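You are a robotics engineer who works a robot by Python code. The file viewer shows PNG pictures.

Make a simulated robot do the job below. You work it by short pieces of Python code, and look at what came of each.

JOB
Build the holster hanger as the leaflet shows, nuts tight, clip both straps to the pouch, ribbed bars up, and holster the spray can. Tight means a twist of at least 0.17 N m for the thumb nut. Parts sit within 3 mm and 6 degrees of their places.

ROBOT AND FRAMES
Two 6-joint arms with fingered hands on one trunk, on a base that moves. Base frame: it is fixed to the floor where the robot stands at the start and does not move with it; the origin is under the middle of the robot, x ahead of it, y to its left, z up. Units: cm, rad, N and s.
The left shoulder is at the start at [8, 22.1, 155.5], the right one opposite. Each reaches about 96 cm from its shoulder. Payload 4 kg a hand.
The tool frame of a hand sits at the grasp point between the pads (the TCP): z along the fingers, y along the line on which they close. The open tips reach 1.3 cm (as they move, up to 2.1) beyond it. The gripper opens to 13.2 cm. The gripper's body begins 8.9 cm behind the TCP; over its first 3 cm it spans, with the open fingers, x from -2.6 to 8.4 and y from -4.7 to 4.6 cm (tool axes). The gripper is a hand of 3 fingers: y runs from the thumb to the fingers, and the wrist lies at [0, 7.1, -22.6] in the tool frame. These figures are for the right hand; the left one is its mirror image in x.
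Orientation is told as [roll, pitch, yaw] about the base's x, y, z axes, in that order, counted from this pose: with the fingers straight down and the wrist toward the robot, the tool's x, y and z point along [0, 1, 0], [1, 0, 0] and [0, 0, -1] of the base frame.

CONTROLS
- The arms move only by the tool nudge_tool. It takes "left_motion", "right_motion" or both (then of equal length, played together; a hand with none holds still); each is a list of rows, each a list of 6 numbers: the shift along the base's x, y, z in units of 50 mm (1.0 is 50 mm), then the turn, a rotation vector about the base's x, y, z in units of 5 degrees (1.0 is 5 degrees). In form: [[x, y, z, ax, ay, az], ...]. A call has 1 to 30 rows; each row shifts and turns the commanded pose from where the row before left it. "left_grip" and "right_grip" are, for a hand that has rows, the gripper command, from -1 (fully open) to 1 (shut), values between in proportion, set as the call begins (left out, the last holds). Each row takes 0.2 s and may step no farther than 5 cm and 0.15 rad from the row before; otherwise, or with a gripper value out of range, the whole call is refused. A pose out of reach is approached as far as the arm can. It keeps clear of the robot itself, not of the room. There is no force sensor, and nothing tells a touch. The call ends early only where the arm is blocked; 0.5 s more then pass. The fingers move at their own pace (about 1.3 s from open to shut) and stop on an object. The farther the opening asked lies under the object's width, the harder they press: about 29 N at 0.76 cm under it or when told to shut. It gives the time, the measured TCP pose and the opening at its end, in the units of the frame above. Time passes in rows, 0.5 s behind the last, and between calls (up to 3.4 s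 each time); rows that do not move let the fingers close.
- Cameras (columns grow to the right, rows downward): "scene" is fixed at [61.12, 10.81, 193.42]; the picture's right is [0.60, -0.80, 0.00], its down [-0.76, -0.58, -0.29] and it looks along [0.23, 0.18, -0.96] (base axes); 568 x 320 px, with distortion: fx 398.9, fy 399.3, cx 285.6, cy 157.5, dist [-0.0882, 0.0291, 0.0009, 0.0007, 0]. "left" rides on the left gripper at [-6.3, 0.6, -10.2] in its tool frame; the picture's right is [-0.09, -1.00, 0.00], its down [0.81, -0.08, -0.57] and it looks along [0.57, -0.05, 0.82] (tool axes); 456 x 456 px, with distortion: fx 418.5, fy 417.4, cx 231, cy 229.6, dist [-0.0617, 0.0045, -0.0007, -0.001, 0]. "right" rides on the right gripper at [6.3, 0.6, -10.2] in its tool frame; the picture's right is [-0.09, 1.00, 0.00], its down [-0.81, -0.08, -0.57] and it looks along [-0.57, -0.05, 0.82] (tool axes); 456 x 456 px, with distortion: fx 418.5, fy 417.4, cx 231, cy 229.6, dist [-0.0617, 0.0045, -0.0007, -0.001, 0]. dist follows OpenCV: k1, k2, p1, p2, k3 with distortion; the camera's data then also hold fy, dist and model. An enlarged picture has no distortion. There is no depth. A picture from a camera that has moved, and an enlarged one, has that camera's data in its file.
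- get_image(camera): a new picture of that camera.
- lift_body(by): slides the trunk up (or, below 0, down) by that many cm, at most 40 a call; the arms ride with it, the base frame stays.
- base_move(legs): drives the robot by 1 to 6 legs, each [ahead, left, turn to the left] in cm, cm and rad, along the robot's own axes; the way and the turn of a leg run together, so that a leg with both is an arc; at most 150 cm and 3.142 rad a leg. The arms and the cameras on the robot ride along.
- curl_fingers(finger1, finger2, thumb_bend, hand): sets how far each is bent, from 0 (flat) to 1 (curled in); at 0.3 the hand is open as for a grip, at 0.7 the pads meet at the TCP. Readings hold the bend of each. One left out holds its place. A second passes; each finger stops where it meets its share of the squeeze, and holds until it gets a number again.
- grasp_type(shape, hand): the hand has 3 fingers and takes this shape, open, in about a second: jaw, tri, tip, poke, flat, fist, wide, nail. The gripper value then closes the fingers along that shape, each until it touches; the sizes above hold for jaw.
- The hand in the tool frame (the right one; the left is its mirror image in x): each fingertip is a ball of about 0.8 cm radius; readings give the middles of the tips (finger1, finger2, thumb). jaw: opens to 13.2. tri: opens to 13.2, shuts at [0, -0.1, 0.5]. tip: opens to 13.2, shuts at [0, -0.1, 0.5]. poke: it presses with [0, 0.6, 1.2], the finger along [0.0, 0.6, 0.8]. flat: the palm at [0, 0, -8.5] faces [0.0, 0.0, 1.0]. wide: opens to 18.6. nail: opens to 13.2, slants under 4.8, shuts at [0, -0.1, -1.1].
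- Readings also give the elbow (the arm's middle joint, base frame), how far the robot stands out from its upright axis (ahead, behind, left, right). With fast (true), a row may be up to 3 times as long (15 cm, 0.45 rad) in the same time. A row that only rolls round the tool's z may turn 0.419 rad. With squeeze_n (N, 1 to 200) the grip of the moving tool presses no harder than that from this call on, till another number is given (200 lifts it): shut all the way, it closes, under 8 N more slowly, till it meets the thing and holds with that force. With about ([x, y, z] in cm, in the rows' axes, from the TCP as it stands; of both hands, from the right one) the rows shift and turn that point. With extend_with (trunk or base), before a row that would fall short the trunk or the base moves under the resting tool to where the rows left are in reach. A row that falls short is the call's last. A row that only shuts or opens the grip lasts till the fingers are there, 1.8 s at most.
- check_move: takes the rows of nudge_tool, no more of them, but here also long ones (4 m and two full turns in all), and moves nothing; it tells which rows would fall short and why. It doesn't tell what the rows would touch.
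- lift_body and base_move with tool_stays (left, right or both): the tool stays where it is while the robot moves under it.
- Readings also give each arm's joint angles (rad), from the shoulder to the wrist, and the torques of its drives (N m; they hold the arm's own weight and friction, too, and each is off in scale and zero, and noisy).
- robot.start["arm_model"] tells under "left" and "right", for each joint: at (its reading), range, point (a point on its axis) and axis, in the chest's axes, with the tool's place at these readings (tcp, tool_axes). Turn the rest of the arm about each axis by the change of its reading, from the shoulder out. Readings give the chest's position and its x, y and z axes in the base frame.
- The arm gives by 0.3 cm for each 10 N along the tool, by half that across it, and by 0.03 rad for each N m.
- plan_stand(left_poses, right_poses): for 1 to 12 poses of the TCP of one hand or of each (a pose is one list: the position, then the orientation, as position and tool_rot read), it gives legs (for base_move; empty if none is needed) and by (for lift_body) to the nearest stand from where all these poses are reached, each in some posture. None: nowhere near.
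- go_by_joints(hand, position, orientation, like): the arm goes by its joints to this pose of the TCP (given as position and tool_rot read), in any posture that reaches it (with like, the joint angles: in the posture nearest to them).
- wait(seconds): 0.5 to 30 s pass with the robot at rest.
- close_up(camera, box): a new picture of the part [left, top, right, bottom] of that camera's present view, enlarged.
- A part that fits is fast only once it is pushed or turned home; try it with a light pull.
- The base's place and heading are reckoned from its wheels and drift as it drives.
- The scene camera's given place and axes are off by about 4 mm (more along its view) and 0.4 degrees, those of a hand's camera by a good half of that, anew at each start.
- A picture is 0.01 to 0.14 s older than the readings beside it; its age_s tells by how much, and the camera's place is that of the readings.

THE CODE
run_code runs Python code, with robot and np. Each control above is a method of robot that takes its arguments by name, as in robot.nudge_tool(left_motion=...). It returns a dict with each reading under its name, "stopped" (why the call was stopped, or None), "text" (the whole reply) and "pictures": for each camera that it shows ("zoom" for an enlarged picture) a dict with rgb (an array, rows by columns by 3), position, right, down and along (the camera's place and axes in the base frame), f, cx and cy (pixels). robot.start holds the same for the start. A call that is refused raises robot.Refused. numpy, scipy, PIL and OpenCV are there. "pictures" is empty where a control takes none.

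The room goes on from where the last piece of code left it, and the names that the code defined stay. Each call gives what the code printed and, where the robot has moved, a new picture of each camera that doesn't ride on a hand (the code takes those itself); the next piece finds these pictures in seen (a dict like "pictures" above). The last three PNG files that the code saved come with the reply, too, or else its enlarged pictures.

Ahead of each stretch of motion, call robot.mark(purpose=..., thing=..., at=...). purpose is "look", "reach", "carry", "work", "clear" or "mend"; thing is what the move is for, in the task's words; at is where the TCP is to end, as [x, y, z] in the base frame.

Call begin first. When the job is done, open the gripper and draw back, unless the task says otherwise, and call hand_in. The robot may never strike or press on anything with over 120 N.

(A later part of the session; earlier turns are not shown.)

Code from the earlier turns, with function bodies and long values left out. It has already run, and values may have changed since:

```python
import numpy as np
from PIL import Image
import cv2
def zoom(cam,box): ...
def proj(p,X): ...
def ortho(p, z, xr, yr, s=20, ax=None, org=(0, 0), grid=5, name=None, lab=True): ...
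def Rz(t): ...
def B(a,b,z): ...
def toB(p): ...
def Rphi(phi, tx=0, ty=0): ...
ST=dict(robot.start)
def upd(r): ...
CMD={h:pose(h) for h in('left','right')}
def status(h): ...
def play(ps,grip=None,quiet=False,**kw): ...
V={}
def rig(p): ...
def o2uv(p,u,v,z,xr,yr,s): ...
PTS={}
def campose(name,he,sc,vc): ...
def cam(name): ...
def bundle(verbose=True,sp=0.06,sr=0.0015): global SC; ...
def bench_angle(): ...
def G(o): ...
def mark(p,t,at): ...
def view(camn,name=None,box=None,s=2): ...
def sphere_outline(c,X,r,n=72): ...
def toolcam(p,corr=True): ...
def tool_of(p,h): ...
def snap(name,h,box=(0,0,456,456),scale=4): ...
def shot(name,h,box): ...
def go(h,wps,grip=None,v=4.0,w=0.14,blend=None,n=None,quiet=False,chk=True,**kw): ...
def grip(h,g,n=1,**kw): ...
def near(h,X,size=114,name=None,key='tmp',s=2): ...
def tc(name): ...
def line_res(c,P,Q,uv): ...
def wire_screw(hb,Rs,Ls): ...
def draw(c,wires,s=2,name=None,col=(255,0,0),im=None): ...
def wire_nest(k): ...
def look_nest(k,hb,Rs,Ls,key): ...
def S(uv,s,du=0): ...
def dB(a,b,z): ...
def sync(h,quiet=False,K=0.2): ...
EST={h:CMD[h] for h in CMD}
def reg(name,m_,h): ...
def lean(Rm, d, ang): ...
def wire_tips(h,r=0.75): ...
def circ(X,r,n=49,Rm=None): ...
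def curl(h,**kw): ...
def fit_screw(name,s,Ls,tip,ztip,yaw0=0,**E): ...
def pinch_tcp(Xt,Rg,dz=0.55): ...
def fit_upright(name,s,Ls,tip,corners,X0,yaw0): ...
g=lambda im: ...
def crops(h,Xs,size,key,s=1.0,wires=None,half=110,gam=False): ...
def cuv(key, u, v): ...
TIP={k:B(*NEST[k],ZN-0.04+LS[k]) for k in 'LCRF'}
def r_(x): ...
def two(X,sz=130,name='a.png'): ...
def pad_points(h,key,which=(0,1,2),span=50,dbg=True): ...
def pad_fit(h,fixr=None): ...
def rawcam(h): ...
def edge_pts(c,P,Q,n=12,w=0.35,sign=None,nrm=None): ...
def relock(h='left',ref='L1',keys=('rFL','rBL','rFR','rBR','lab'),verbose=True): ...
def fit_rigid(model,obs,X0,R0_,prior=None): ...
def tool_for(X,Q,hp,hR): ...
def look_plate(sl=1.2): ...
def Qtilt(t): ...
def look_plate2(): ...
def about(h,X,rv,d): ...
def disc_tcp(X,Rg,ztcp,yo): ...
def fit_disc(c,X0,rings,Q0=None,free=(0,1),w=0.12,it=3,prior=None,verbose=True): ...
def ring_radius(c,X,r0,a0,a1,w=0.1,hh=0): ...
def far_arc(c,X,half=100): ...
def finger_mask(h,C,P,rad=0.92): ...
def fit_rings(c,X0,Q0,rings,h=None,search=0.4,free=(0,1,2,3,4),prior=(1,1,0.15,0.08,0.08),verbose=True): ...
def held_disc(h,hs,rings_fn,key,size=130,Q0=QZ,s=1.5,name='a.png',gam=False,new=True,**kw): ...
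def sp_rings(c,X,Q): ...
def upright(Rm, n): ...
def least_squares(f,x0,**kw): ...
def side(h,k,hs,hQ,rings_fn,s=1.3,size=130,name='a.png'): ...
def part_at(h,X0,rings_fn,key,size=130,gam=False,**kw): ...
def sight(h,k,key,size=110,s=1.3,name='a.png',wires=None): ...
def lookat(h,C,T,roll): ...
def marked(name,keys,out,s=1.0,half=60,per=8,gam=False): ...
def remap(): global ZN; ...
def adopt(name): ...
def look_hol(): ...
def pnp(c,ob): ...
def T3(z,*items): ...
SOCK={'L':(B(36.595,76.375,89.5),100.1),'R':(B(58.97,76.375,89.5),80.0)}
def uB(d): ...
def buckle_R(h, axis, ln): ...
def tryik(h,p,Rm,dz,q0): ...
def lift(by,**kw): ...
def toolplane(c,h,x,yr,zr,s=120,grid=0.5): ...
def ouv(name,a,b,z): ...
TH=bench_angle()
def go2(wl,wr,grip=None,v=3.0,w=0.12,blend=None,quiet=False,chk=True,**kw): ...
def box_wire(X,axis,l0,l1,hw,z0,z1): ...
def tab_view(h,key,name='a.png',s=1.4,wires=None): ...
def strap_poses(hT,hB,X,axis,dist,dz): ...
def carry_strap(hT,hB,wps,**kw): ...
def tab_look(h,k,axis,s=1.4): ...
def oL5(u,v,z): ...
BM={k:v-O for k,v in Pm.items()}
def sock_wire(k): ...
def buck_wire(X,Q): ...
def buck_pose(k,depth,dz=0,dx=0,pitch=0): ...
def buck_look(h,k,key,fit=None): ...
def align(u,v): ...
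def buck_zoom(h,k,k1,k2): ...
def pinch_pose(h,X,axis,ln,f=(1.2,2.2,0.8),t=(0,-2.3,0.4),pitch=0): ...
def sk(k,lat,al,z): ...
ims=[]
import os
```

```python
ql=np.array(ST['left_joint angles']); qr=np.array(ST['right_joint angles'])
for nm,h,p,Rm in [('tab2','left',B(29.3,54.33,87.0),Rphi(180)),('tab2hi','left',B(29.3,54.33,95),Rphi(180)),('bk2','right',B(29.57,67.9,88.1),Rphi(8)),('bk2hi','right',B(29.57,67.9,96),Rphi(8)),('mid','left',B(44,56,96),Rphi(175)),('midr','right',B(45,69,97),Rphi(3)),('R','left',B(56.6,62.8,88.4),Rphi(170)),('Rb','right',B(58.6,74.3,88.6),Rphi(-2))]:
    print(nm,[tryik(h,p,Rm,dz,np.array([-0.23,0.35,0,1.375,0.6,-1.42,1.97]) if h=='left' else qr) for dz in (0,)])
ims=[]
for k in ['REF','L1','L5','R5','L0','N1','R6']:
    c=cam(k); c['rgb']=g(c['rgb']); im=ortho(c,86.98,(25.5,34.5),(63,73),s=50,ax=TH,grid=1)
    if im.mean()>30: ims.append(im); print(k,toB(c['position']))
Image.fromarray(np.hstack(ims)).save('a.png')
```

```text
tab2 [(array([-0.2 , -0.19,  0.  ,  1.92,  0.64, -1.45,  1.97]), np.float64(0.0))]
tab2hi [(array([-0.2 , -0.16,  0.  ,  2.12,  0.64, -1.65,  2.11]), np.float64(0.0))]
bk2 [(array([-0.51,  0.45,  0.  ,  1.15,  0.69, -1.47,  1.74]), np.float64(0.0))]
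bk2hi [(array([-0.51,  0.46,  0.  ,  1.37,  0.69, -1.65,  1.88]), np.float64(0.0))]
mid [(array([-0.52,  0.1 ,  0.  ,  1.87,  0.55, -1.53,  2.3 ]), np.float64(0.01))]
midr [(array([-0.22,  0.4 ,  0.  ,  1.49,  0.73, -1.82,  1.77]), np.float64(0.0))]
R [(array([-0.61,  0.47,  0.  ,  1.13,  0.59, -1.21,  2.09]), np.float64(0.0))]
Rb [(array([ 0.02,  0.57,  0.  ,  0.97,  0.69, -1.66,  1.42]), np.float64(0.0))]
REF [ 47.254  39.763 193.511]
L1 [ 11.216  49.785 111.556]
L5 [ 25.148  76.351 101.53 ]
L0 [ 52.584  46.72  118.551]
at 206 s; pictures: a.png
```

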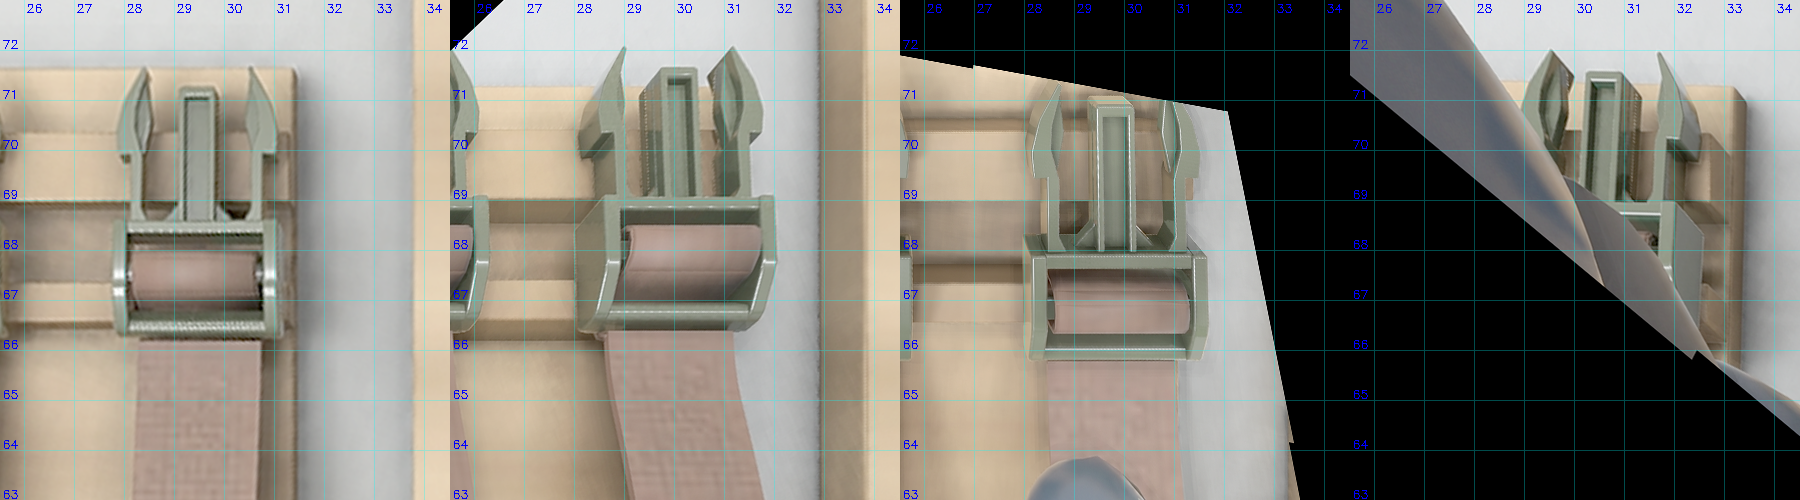

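```python
p,Rm=CMD['left']
hov=B(29.25,54.33,92.5)
wps=[(p+dB(0,-0.6,2.0),Rm,1.2),(p+dB(-2,-5,6.5),lean(Rphi(180),280,33),3.5),(B(30,58,95.5),lean(Rphi(180),280,8)),(hov,Rphi(180))]
mark('reach','strap',hov)
go('left',wps,v=4,w=0.14)
upd(robot.grasp_type(shape='nail',hand='left')); upd(robot.grasp_type(shape='jaw',hand='right'))
sync('left',True,K=0); sync('right',True,K=0)
near('left',PTS['tab2'],170,key='L8'); c=cam('L8'); c['rgb']=g(c['rgb']); draw(c,box_wire(PTS['tab2'],90,-1.4,1.8,1.22,0,0)+[circ(PTS['tab2'],0.37)],s=1.6,name='a.png')
z_=zoom('scene',[170,120,270,220]); Image.fromarray(cv2.resize(z_['rgb'],None,fx=2,fy=2,interpolation=cv2.INTER_CUBIC)).save('b.png')
near('right',TIP['L']+dB(0,1,-1),110,key='tmp'); c=cam('tmp'); c['rgb']=g(c['rgb']); draw(c,box_wire(B(38.99,62.82,88.82),100.1,-1.4,1.8,1.22,0,0),s=1.5,name='c.png');
```

```text
sim left rows 10 worst 0.00 margin 0.27 jump 0.14 q [-0.202 -0.175  0.     2.066  0.64  -1.586  2.067]
left at [29.236 54.316 92.488] phi 179.8 miss [-0.071 -0.071 -0.061] (cam-tcp [ 0.13   0.095 -0.062] ) rot [-0.002  0.006 -0.003] open 4.71 chest 145.35
at 210 s; pictures: scene, a.png, b.png, c.png
```

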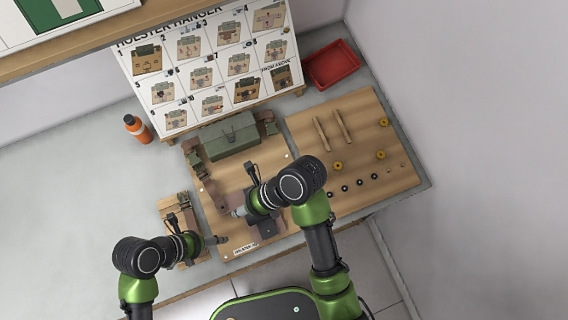

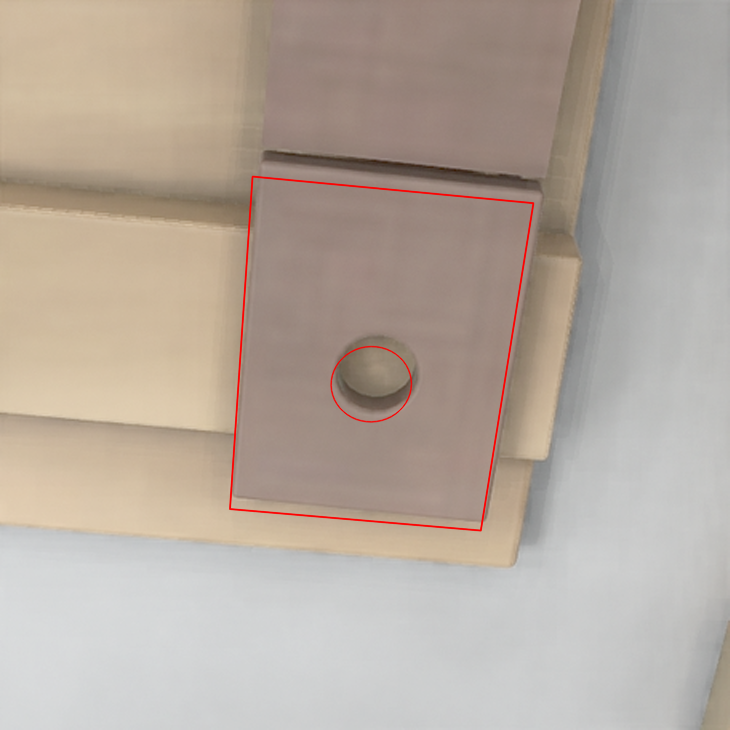

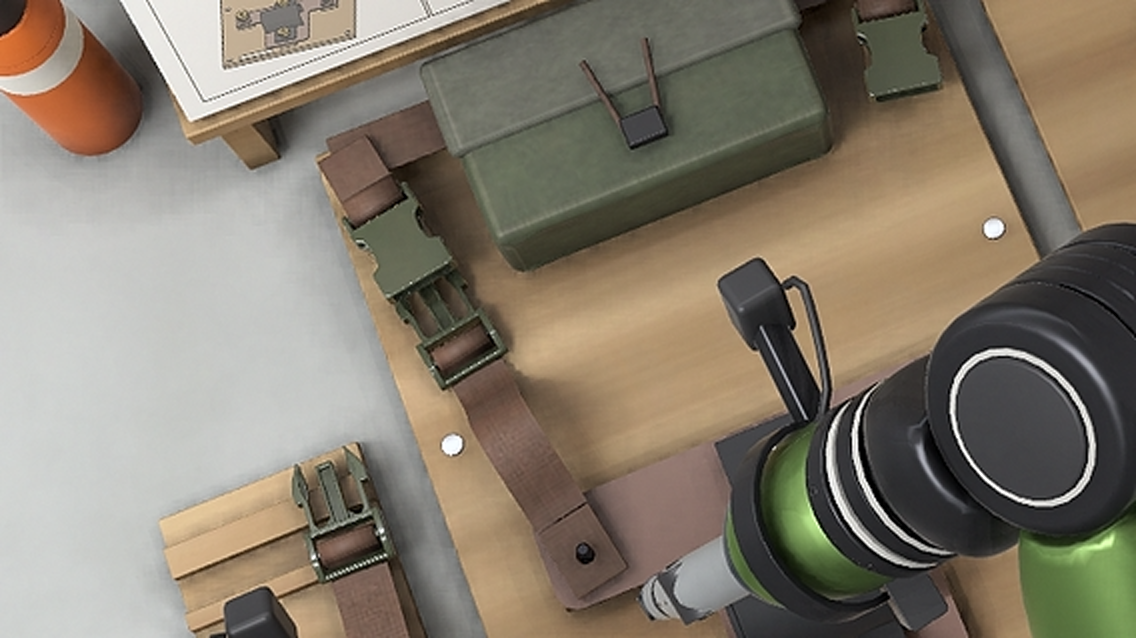

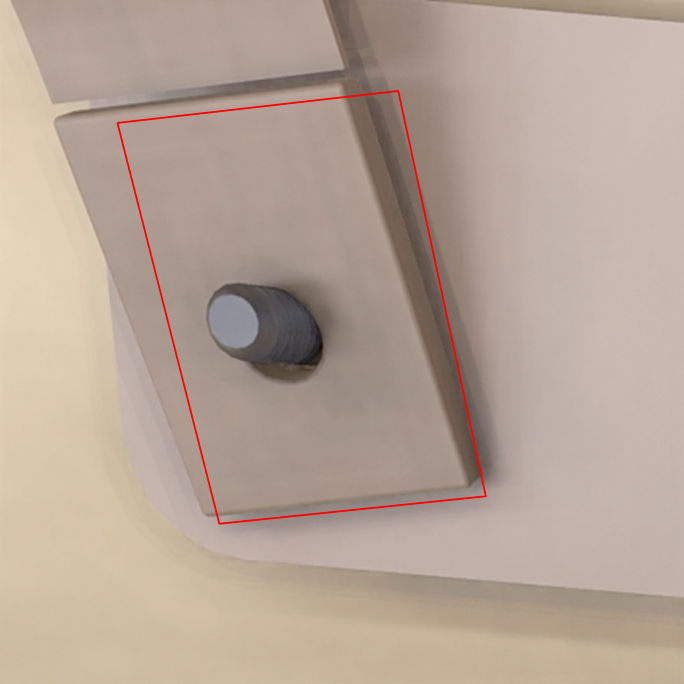

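```python
tl=B(29.32,54.42,88.2); tr=B(29.6,68.0,90.2)
pr,Rr=CMD['right']
wr=[(B(42,66,99),lean(Rphi(5),290,8)),(B(31.5,68.3,95.5),Rphi(0)),(tr,Rphi(0),2.5)]
wl=[(tl+[0,0,1.5],Rphi(180)),(tl,Rphi(180))]
mark('reach','strap',tl)
go2(wl,wr,grip={'left':G(2.1),'right':G(4.2)},v=4)
print(ST['left_fingertips'],ST['right_fingertips'])
near('left',PTS['tab2'],190,key='L9'); c=cam('L9'); c['rgb']=g(c['rgb']); i1=draw(c,box_wire(PTS['tab2'],90,-1.4,1.8,1.22,0,0)+[circ(PTS['tab2'],0.37)],s=1.6)
XB2=B(29.56,68.38,87.43); QB2=Rz(TH)
near('right',XB2,230,key='R10'); c=cam('R10'); c['rgb']=g(c['rgb']); i2=draw(c,buck_wire(XB2,QB2),s=1.6)
Image.fromarray(np.hstack([i1,i2])).save('a.png')
```

```text
sim left rows 10 worst 0.01 margin 0.31 jump 0.03 q [-0.204 -0.189  0.     1.953  0.642 -1.482  1.992]
sim right rows 10 worst 0.01 margin 0.09 jump 0.11 q [-0.514  0.42   0.     1.261  0.659 -1.447  1.9  ]
left at [29.293 54.416 88.185] phi 179.8 miss [-0.135 -0.02  -0.076] (cam-tcp [ 0.102  0.08  -0.091] ) rot [-0.001  0.005 -0.002] open 1.99 chest 145.5
right at [29.581 68.008 90.209] phi 0.1 miss [-0.096  0.038  0.043] (cam-tcp [-0.071  0.288  0.026] ) rot [0.006 0.004 0.002] open 4.41 chest 145.5
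[[-1.17, 1.84, -1.15], [1.26, 1.82, -1.11], [-0.01, -1.82, -1.1]] [[1.2, 2.94, 0.47], [-1.17, 2.94, 0.5], [-0.04, -3.06, 0.37]]
at 213 s; pictures: scene, a.png
```

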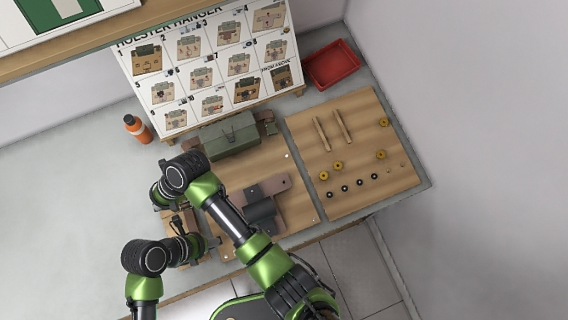

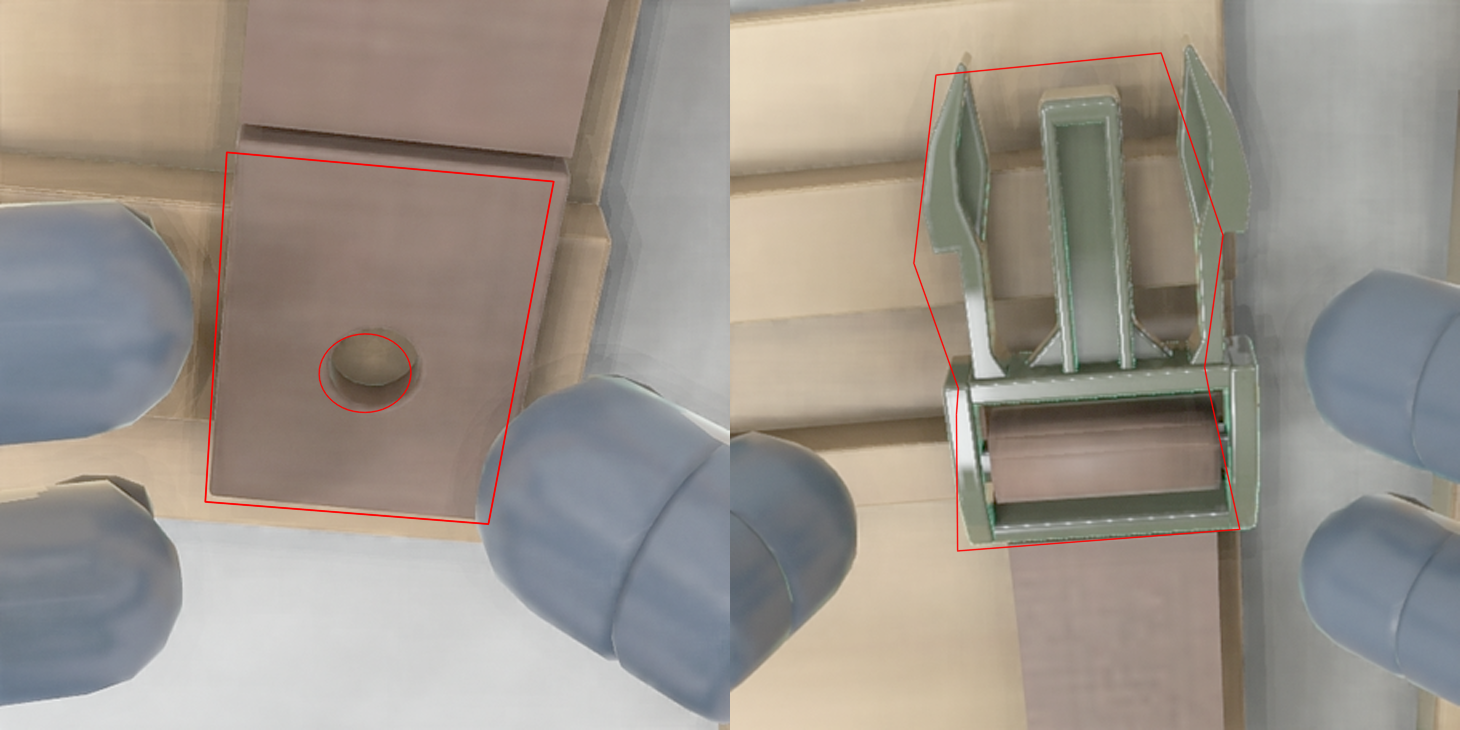

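```python
tl=B(29.38,54.40,87.08); tr=B(29.82,68.12,88.08)
mark('reach','strap',tl)
go2([(tl+[0,0,0.6],Rphi(180)),(tl,Rphi(180))],[(tr+[0,0,1.2],Rphi(0)),(tr,Rphi(0))],v=0.8)
print(ST['left_joint torques'],ST['right_joint torques'])
near('left',PTS['tab2'],190,key='L9'); c=cam('L9'); c['rgb']=g(c['rgb']); i1=draw(c,box_wire(PTS['tab2'],90,-1.4,1.8,1.22,0,0)+[circ(PTS['tab2'],0.37)],s=1.6)
near('right',XB2,230,key='R10'); c=cam('R10'); c['rgb']=g(c['rgb']); i2=draw(c,buck_wire(XB2,QB2),s=1.6)
Image.fromarray(np.hstack([i1,i2])).save('a.png')
```

```text
left at [29.386 54.408 87.08 ] phi 179.9 miss [0.032 0.042 0.001] (cam-tcp [ 0.173  0.113 -0.099] ) rot [ 0.001  0.003 -0.003] open 2.02 chest 145.51
right at [29.811 68.109 88.089] phi 0.2 miss [-0.047 -0.054  0.045] (cam-tcp [-0.008  0.172 -0.011] ) rot [0.006 0.004 0.003] open 4.41 chest 145.51
[0.11, 4.63, -3.36, 7.34, 0.49, 0.05, -0.01] [-0.89, 18.06, -0.45, 8.63, 0.71, 0.28, 0.34]
at 214 s; pictures: scene, a.png
```

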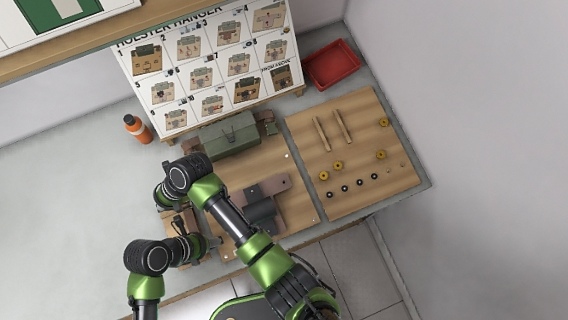

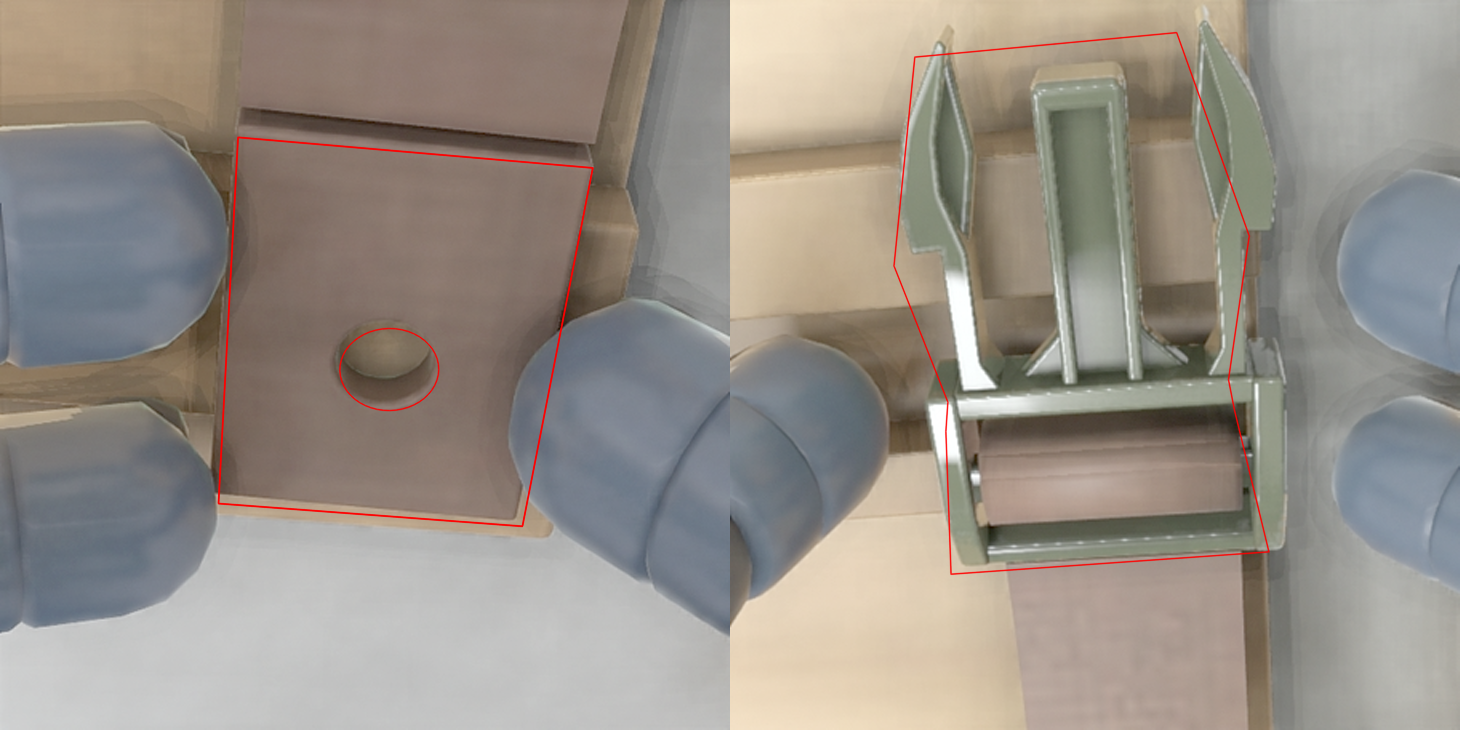

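```python
play({'left':[CMD['left']]*2,'right':[CMD['right']]*2},{'left':1,'right':G(2.3)},quiet=True,squeeze_n=6)
print(ST['left_opening'],ST['right_opening'],ST['left_fingertips'],ST['right_fingertips'])
sync('left',K=0);sync('right',K=0)
near('left',PTS['tab2'],190,key='L9'); c=cam('L9'); c['rgb']=g(c['rgb']); i1=draw(c,box_wire(PTS['tab2'],90,-1.4,1.8,1.22,0,0)+[circ(PTS['tab2'],0.37)],s=1.6)
near('right',XB2,230,key='R10'); c=cam('R10'); c['rgb']=g(c['rgb']); i2=draw(c,buck_wire(XB2,QB2),s=1.6)
Image.fromarray(np.hstack([i1,i2])).save('a.png')
```

```text
1.59 3.01 [[-1.26, 1.63, -1.07], [1.22, 1.63, -1.14], [-0.05, -1.65, -1.28]] [[1.2, 2.19, 0.55], [-1.26, 2.34, 0.46], [0.0, -2.31, 0.38]]
left at [29.386 54.408 87.08 ] phi 179.9 miss [ 0.004  0.016 -0.027] (cam-tcp [ 0.172  0.123 -0.095] ) rot [-0.     0.004 -0.001] open 1.59 chest 145.5
right at [29.811 68.109 88.089] phi 0.2 miss [ 0.057 -0.024 -0.059] (cam-tcp [ 0.004  0.159 -0.2  ] ) rot [0.004 0.003 0.002] open 3.01 chest 145.5
at 215 s; pictures: scene, a.png
```

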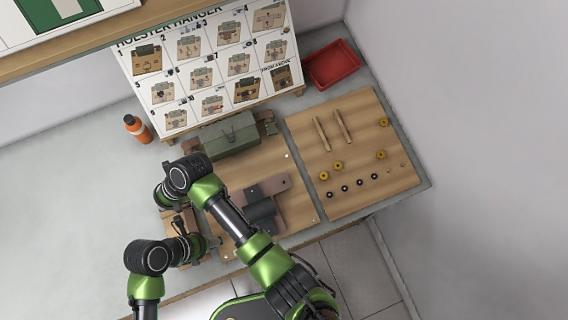

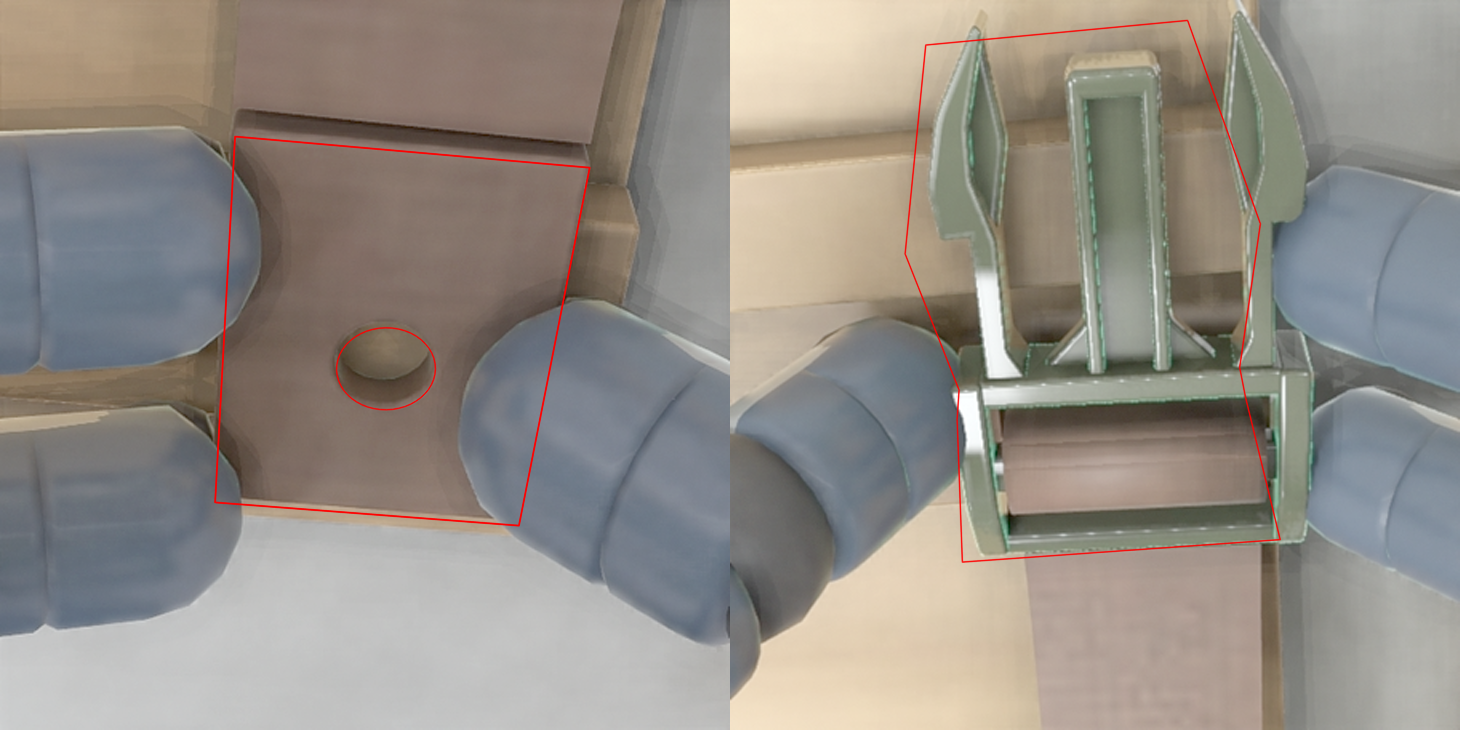

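```python
px={'ptL':(975,29),'ptR':(1240,12),'shL':(941,238),'rtL':(985,379),'rtR':(1272,365),'reL':(1083,99),'reR':(1143,96),'wiL':(984,410),'wiR':(1279,395),'baL':(982,553),'baR':(1303,541)}
c=cam('R10'); Xb,Qb=fit_rigid(BM,[(c,k,S(v,1.6,730)) for k,v in px.items()],B(29.85,68.47,87.43),QB2,prior=(1,1,0.05,0.01,0.01,0.1))
p,Rm=EST['right']; hpB=Rm.T@(Xb-p); hRB=Rm.T@Qb; print(hpB)
p,Rm=EST['left']; hpT=Rm.T@(B(29.53,54.40,87.48)-p); hRT=Rm.T@Rz(TH); print(hpT)
mark('carry','strap',B(56.3,61,91))
go2([(CMD['left'][0]+[0,0,1.6],None)],[(CMD['right'][0]+dB(0,-0.25,1.6),None)],v=0.8)
print(ST['left_opening'],ST['right_opening'])
p,Rm=EST['left']; X=p+Rm@hpT
near('left',X,190,key='L9'); c=cam('L9'); c['rgb']=g(c['rgb']); i1=draw(c,box_wire(X,90,-1.4,1.8,1.22,0,0)+[circ(X,0.37)],s=1.6)
p,Rm=EST['right']; X=p+Rm@hpB
near('right',X,230,key='R10'); c=cam('R10'); c['rgb']=g(c['rgb']); i2=draw(c,buck_wire(X,Rm@hRB),s=1.6)
Image.fromarray(np.hstack([i1,i2])).save('a.png')
```

```text
pos [29.865 68.449 87.487] rot deg [-0.007  0.013 -2.119] res [-0.1 -0.5  0.6  0.8  0.4  0.9  2.1  0.1  0.3  0.3 -0.1 -0.6 -1.6 -0.7  0.7 -0.7 -1.1  0.4 -0.7  0.3 -0.5 -0.5]
[0.337 0.057 0.604]
[ 0.008 -0.142 -0.4  ]
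left at [29.381 54.401 88.665] phi 179.8 miss [-0.027 -0.039 -0.074] (cam-tcp [ 0.061 -0.105  0.073] ) rot [-0.001  0.005 -0.002] open 1.51 chest 145.5
right at [29.816 67.871 89.686] phi 0.2 miss [ 0.028  0.061 -0.015] (cam-tcp [-0.074  0.07  -0.132] ) rot [0.005 0.002 0.002] open 3.01 chest 145.5
1.51 3.01
at 216 s; pictures: scene, a.png
```

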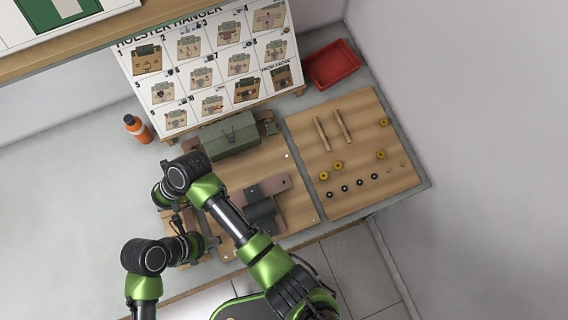

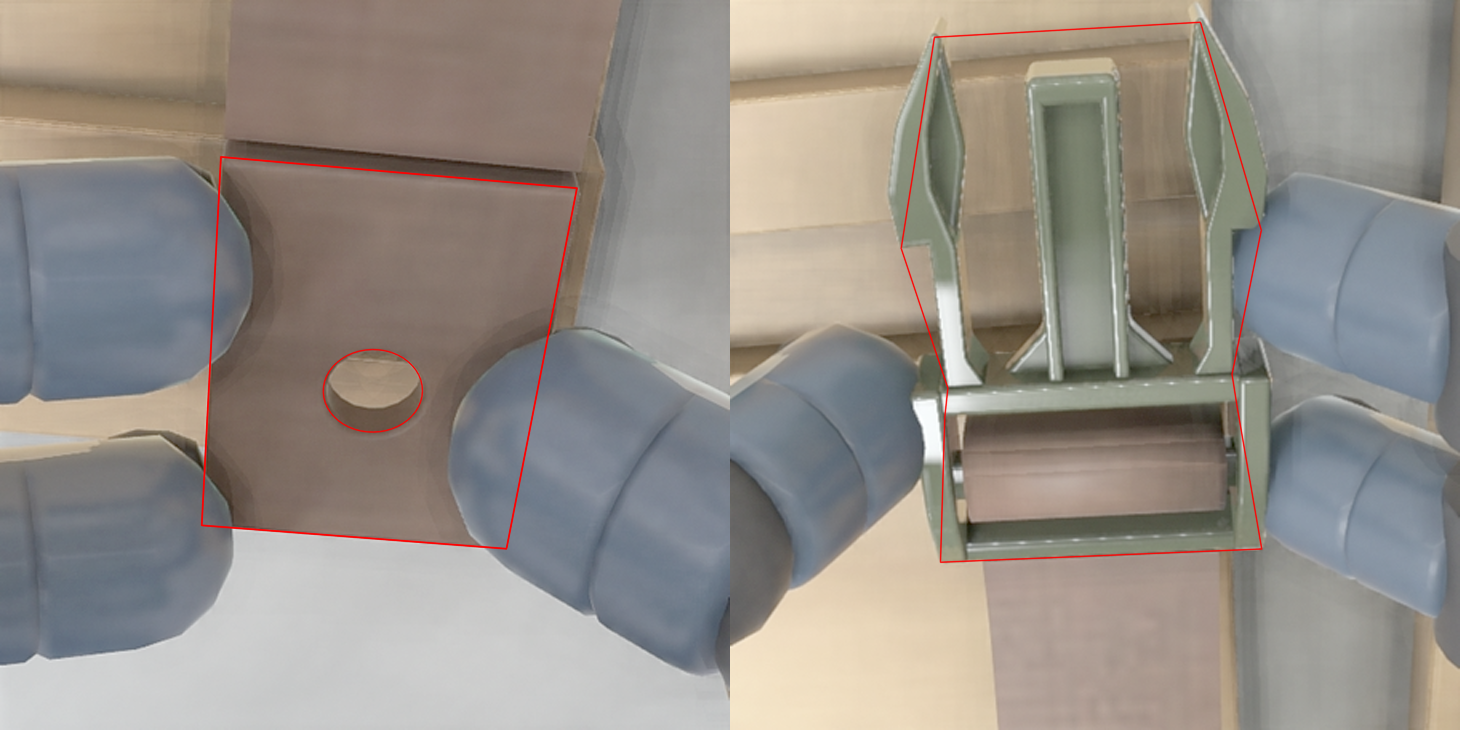

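```python
mark('carry','strap',sk('R',0,-16.5,91.6))
carry_strap('left','right',[(B(30.2,54.6,94.0),90,13.75,0),(B(34,55.3,95.4),89,13.75,0),(B(52.5,58.5,95.4),82,13.7,0),(sk('R',0,-17.1,94.2),80,13.35,-2.0),(sk('R',0,-16.6,92.1),80,12.85,-3.7)],v=3.0)
print(ST['left_opening'],ST['right_opening'])
p,Rm=EST['right']; X=p+Rm@hpB
near('right',X+uB(80),300,key='R11'); c=cam('R11'); c['rgb']=g(c['rgb']); i2=draw(c,buck_wire(X,Rm@hRB),s=1.6,im=draw(c,sock_wire('R'),s=1.6,col=(0,255,0)))
i1=cv2.resize(g(view('left')['rgb']),i2.shape[:2],interpolation=cv2.INTER_CUBIC)
Image.fromarray(np.hstack([i1,i2])).save('a.png')
```

```text
[np.float64(88.55332692570637), np.float64(13.821737700488663), np.float64(0.01729884735263454)]
sim left rows 13 worst 0.00 margin 0.30 jump 0.12 q [-0.645  0.398  0.     1.335  0.556 -1.311  2.193]
sim right rows 13 worst 0.00 margin 0.23 jump 0.11 q [ 0.027  0.468  0.     1.145  0.702 -1.648  1.541]
left at [55.963 60.046 91.674] phi 170.3 miss [ 0.016 -0.027 -0.13 ] (cam-tcp [ 0.183  0.094 -0.08 ] ) rot [-0.002 -0.001  0.006] open 1.43 chest 145.36
right at [58.22  72.345 88.99 ] phi -8.1 miss [-0.046  0.009 -0.059] (cam-tcp [0.129 0.047 0.007] ) rot [-0.002  0.005 -0.005] open 2.46 chest 145.36
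1.43 2.46
at 221 s; pictures: scene, a.png
```

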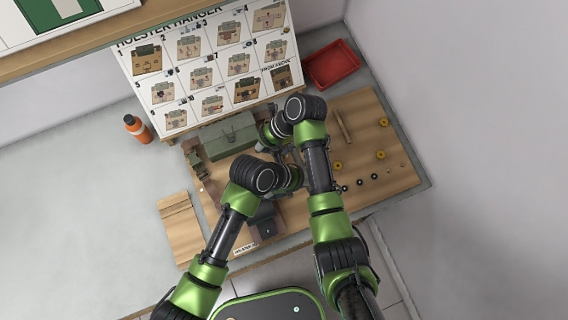

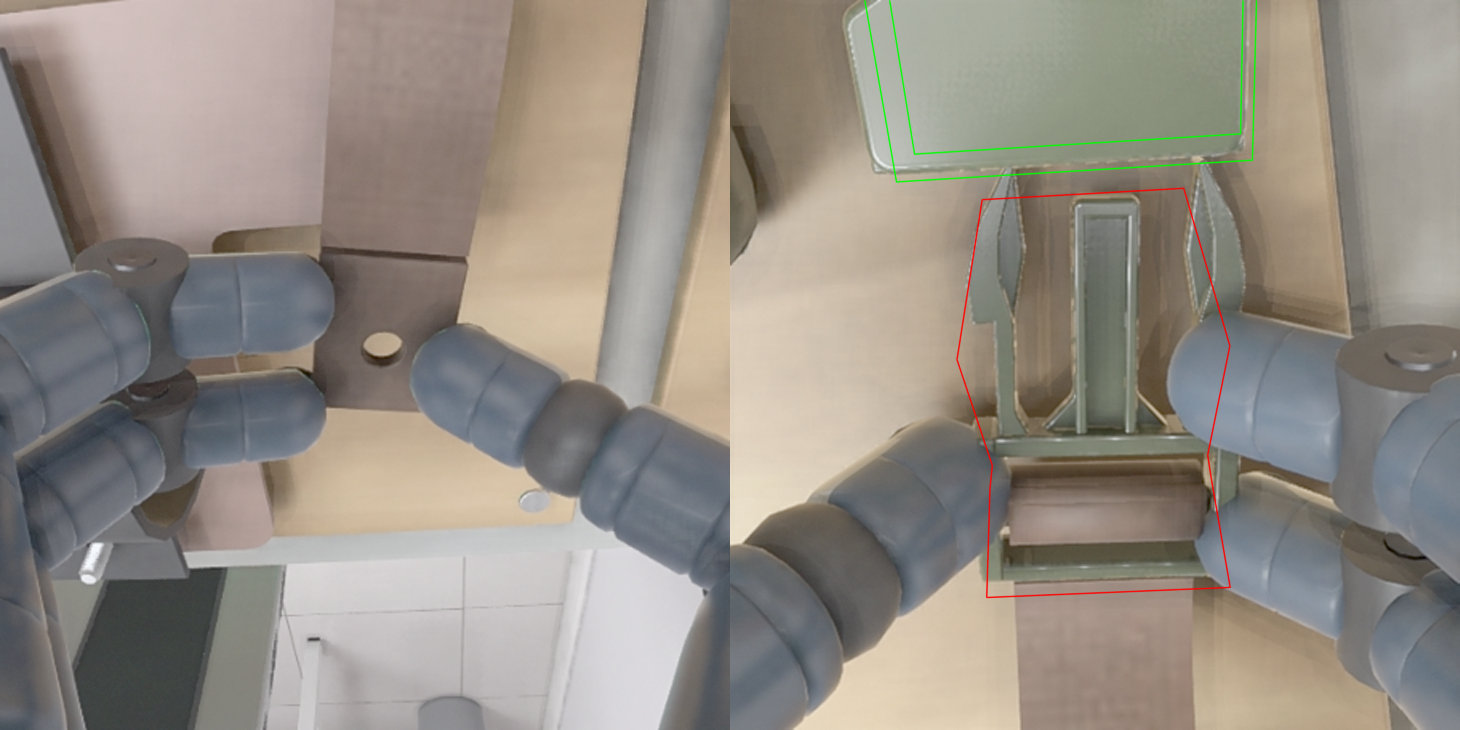

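```python
print(ST['right_fingertips'],ST['right_joint torques'])
p,Rm=EST['right']; X=p+Rm@hpB
near('right',X+0.5*uB(80),200,key='R11'); c=cam('R11'); c['rgb']=g(c['rgb']); Image.fromarray(cv2.resize(c['rgb'],None,fx=2,fy=2,interpolation=cv2.INTER_CUBIC)).save('a.png')
view('right','b.png',s=2)
```

```text
[[1.23, 1.81, 0.43], [-1.26, 2.01, 0.51], [0.05, -1.93, 0.32]] [-1.99, 19.08, 0.64, 8.99, 0.69, 0.14, 0.45]
at 221 s; pictures: a.png, b.png
```

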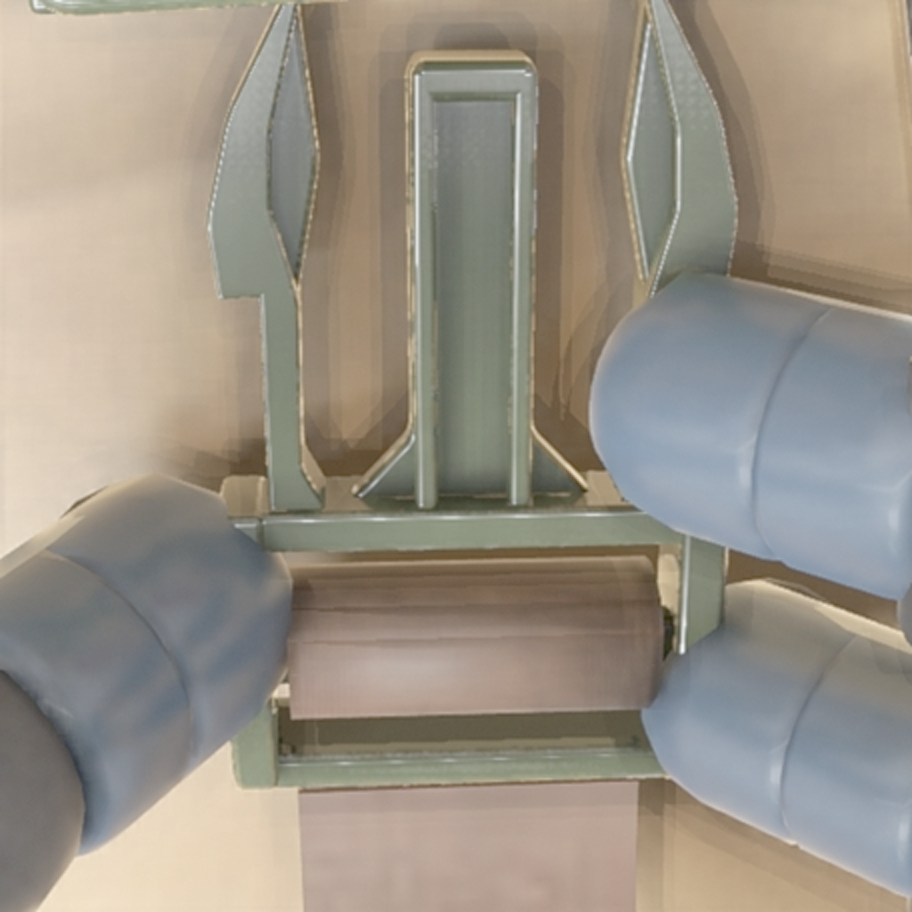

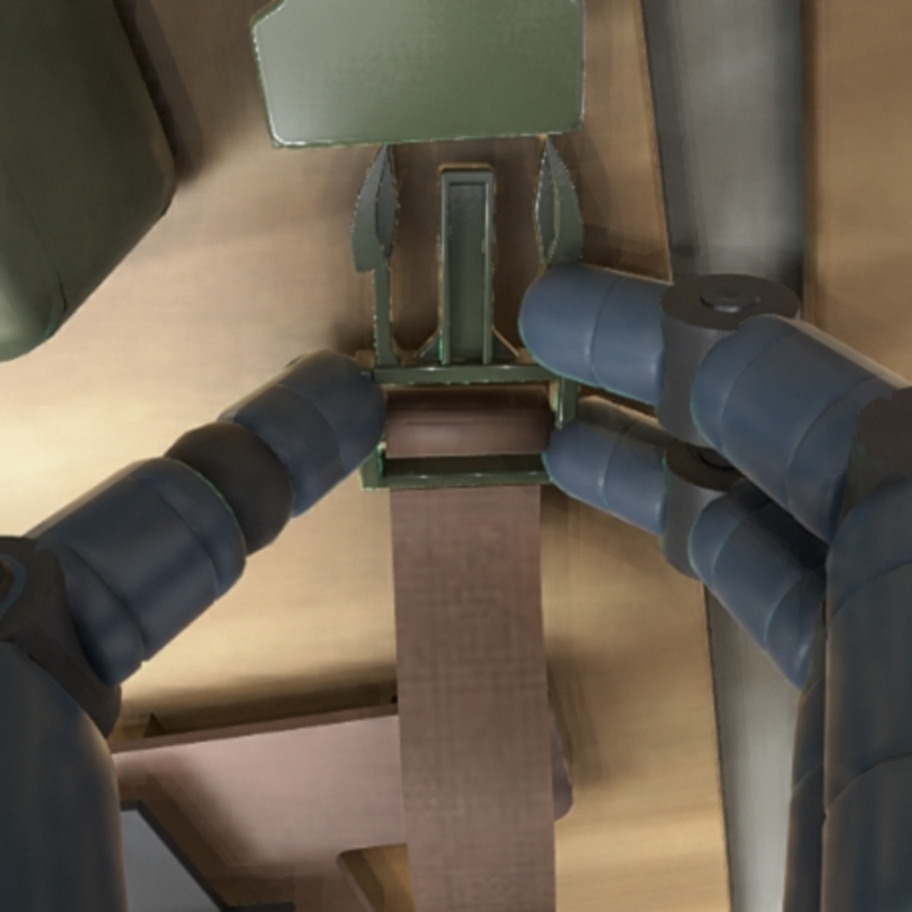

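```python
px={'shL':(219,297),'rtL':(272,511),'reL':(433,96),'reR':(518,95),'wiL':(265,552),'wiR':(684,544),'baL':(238,787)}
c=cam('R11'); p,Rm=EST['right']; Xb,Qb=fit_rigid(BM,[(c,k,S(v,2)) for k,v in px.items()],p+Rm@hpB,Rm@hRB,prior=(1,1,1,0.2,0.1,0.2))
QsR=Rz(TH+np.radians(-10)); XsR=SOCK['R'][0]
print('front',QsR.T@(Xb-XsR),'tip',QsR.T@(Xb+3.18*Qb[:,1]-XsR))
for t in ST['right_fingertips']: X=p+Rm@np.array(t); print(toB(X),Qb.T@(X-Xb))
```

```text
pos [58.442 72.84  88.114] rot deg [ -5.379   4.118 -13.479] res [ 0.5 -0.1 -0.3  0.2  1.1 -0.5 -1.1 -0.5  0.1  1.3 -0.6  0.5  0.4 -0.8]
front [ 0.081 -3.566 -1.386] tip [ 0.264 -0.408 -1.708]
[60.182 73.312 88.552] [1.549 0.812 0.618]
[60.031 70.819 88.463] [ 1.997 -1.628  0.307]
[56.314 72.666 88.684] [-2.057 -0.714  0.377]
at 221 s; pictures: none, as the robot has not moved
```

```python
u=uB(80); pl,Rl=CMD['left']; pr,Rr=CMD['right']
tl=pl+1.0*u+[0,0,-0.15]; tr=pr+1.0*u-0.1*uB(-10)+[0,0,-0.12]
mark('carry','strap',tr)
go2([(tl,Rl)],[(tr,Rz(np.radians(3))@Rr)],v=0.5)
mark('clear','strap',tr+[0,0,5])
grip('right',G(4.0),2)
pr,Rr=CMD['right']
go('right',[(pr+dB(0,0,2.0),Rr,1.2),(pr+dB(2.5,0.8,4.6),Rz(np.radians(-14))@Rr,2)],v=2)
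view('right','b.png',s=2)
sync('left',True,K=0); view('left','a.png',s=2);
```

```text
left at [56.134 61.011 91.497] phi 170.3 miss [-0.011 -0.099 -0.134] (cam-tcp [ 0.086  0.023 -0.019] ) rot [-0.001 -0.     0.005] open 1.43 chest 145.36
right at [58.291 73.336 88.845] phi -4.9 miss [-0.024 -0.059 -0.126] (cam-tcp [ 0.063  0.209 -0.091] ) rot [-0.001  0.004 -0.001] open 2.29 chest 145.36
open 3.89 bend [0.58, 0.58, 0.58] tips [[1.17, 2.75, 0.51], [-1.26, 2.75, 0.48], [0.01, -2.93, 0.41]]
sim right rows 6 worst 0.01 margin 0.31 jump 0.08 q [ 0.064  0.493  0.     1.24   0.7   -1.639  1.738]
right at [60.81  74.145 93.468] phi -18.6 miss [0.098 0.047 0.111] (cam-tcp [-0.001  0.212 -0.087] ) rot [ 0.    -0.002  0.002] open 3.91 chest 145.36
at 225 s; pictures: scene, b.png, a.png
```

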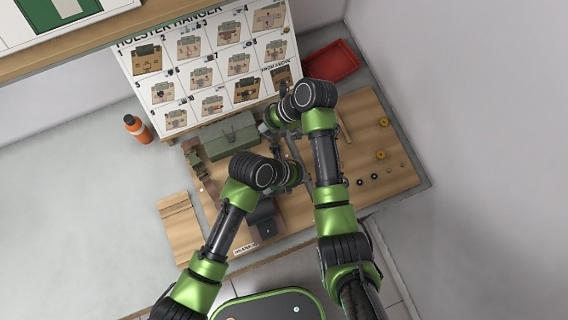

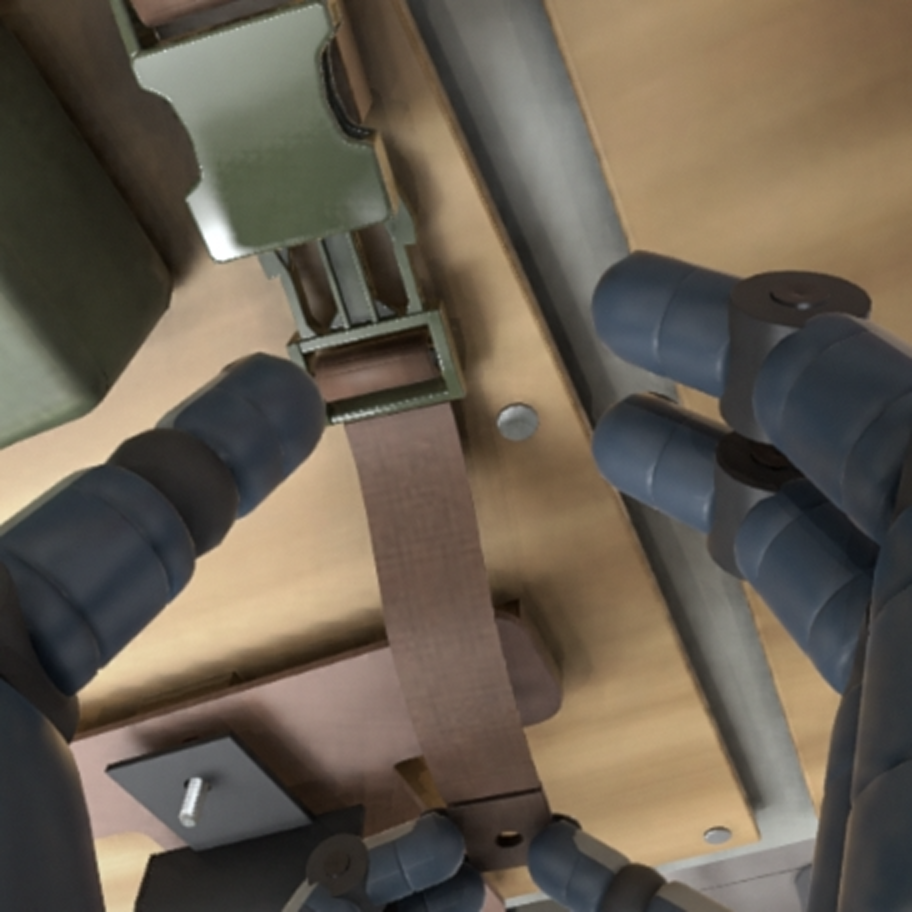

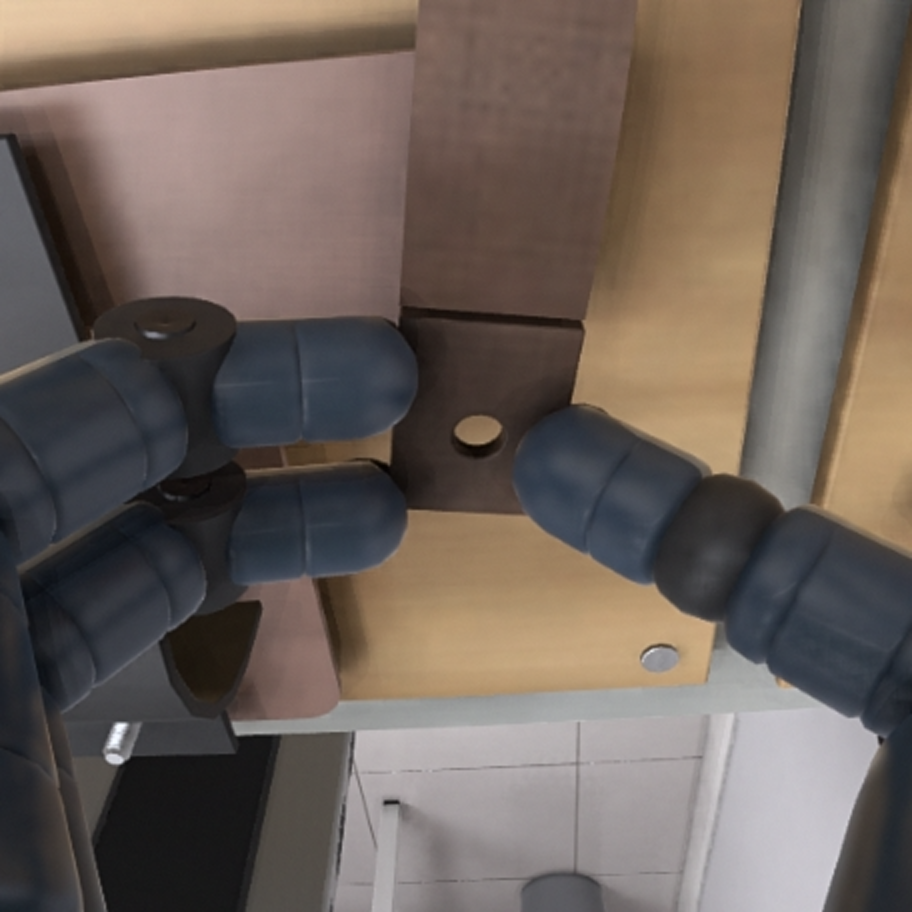

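```python
def tab_rings(c,X,Q):
    d=Q.T@(X-c['position']); a=np.degrees(np.arctan2(d[1],d[0])); return [(0.37,0,a+100,a+260),(0.37,0,a-80,a+80),(0.37,-0.35,a-45,a+45)]
p,Rm=EST['left']
near('left',p+Rm@hpT,170,key='L10'); c=tc('L10'); c['rgb']=g(c['rgb'])
Xt_,Qt_=fit_rings(c,hpT,hRT,tab_rings(c,hpT,hRT),free=(0,1),search=0.15); print(Xt_,hpT)
W=[np.array([Xt_+hRT@[x,y,0] for x,y in [(-1.22,-1.4),(1.22,-1.4),(1.22,1.8),(-1.22,1.8),(-1.22,-1.4)]]),circ(Xt_,0.37,Rm=hRT)]
draw(c,W,s=2,name='a.png')
relock('left',ref='R1',keys=('rFR',))
```

```text
rings shift [ 0.015 -0.004  0.   ] tilt [0. 0.] n 82 inl 0.89 [0.003, 0.003, -0.002]
[ 0.012 -0.157 -0.401] [ 0.008 -0.142 -0.4  ]
relock ['rFR'] [ 0.48  -0.191  0.323] [-0.003 -0.002  0.003] res [0.7 0.4]
at 225 s; pictures: a.png
```

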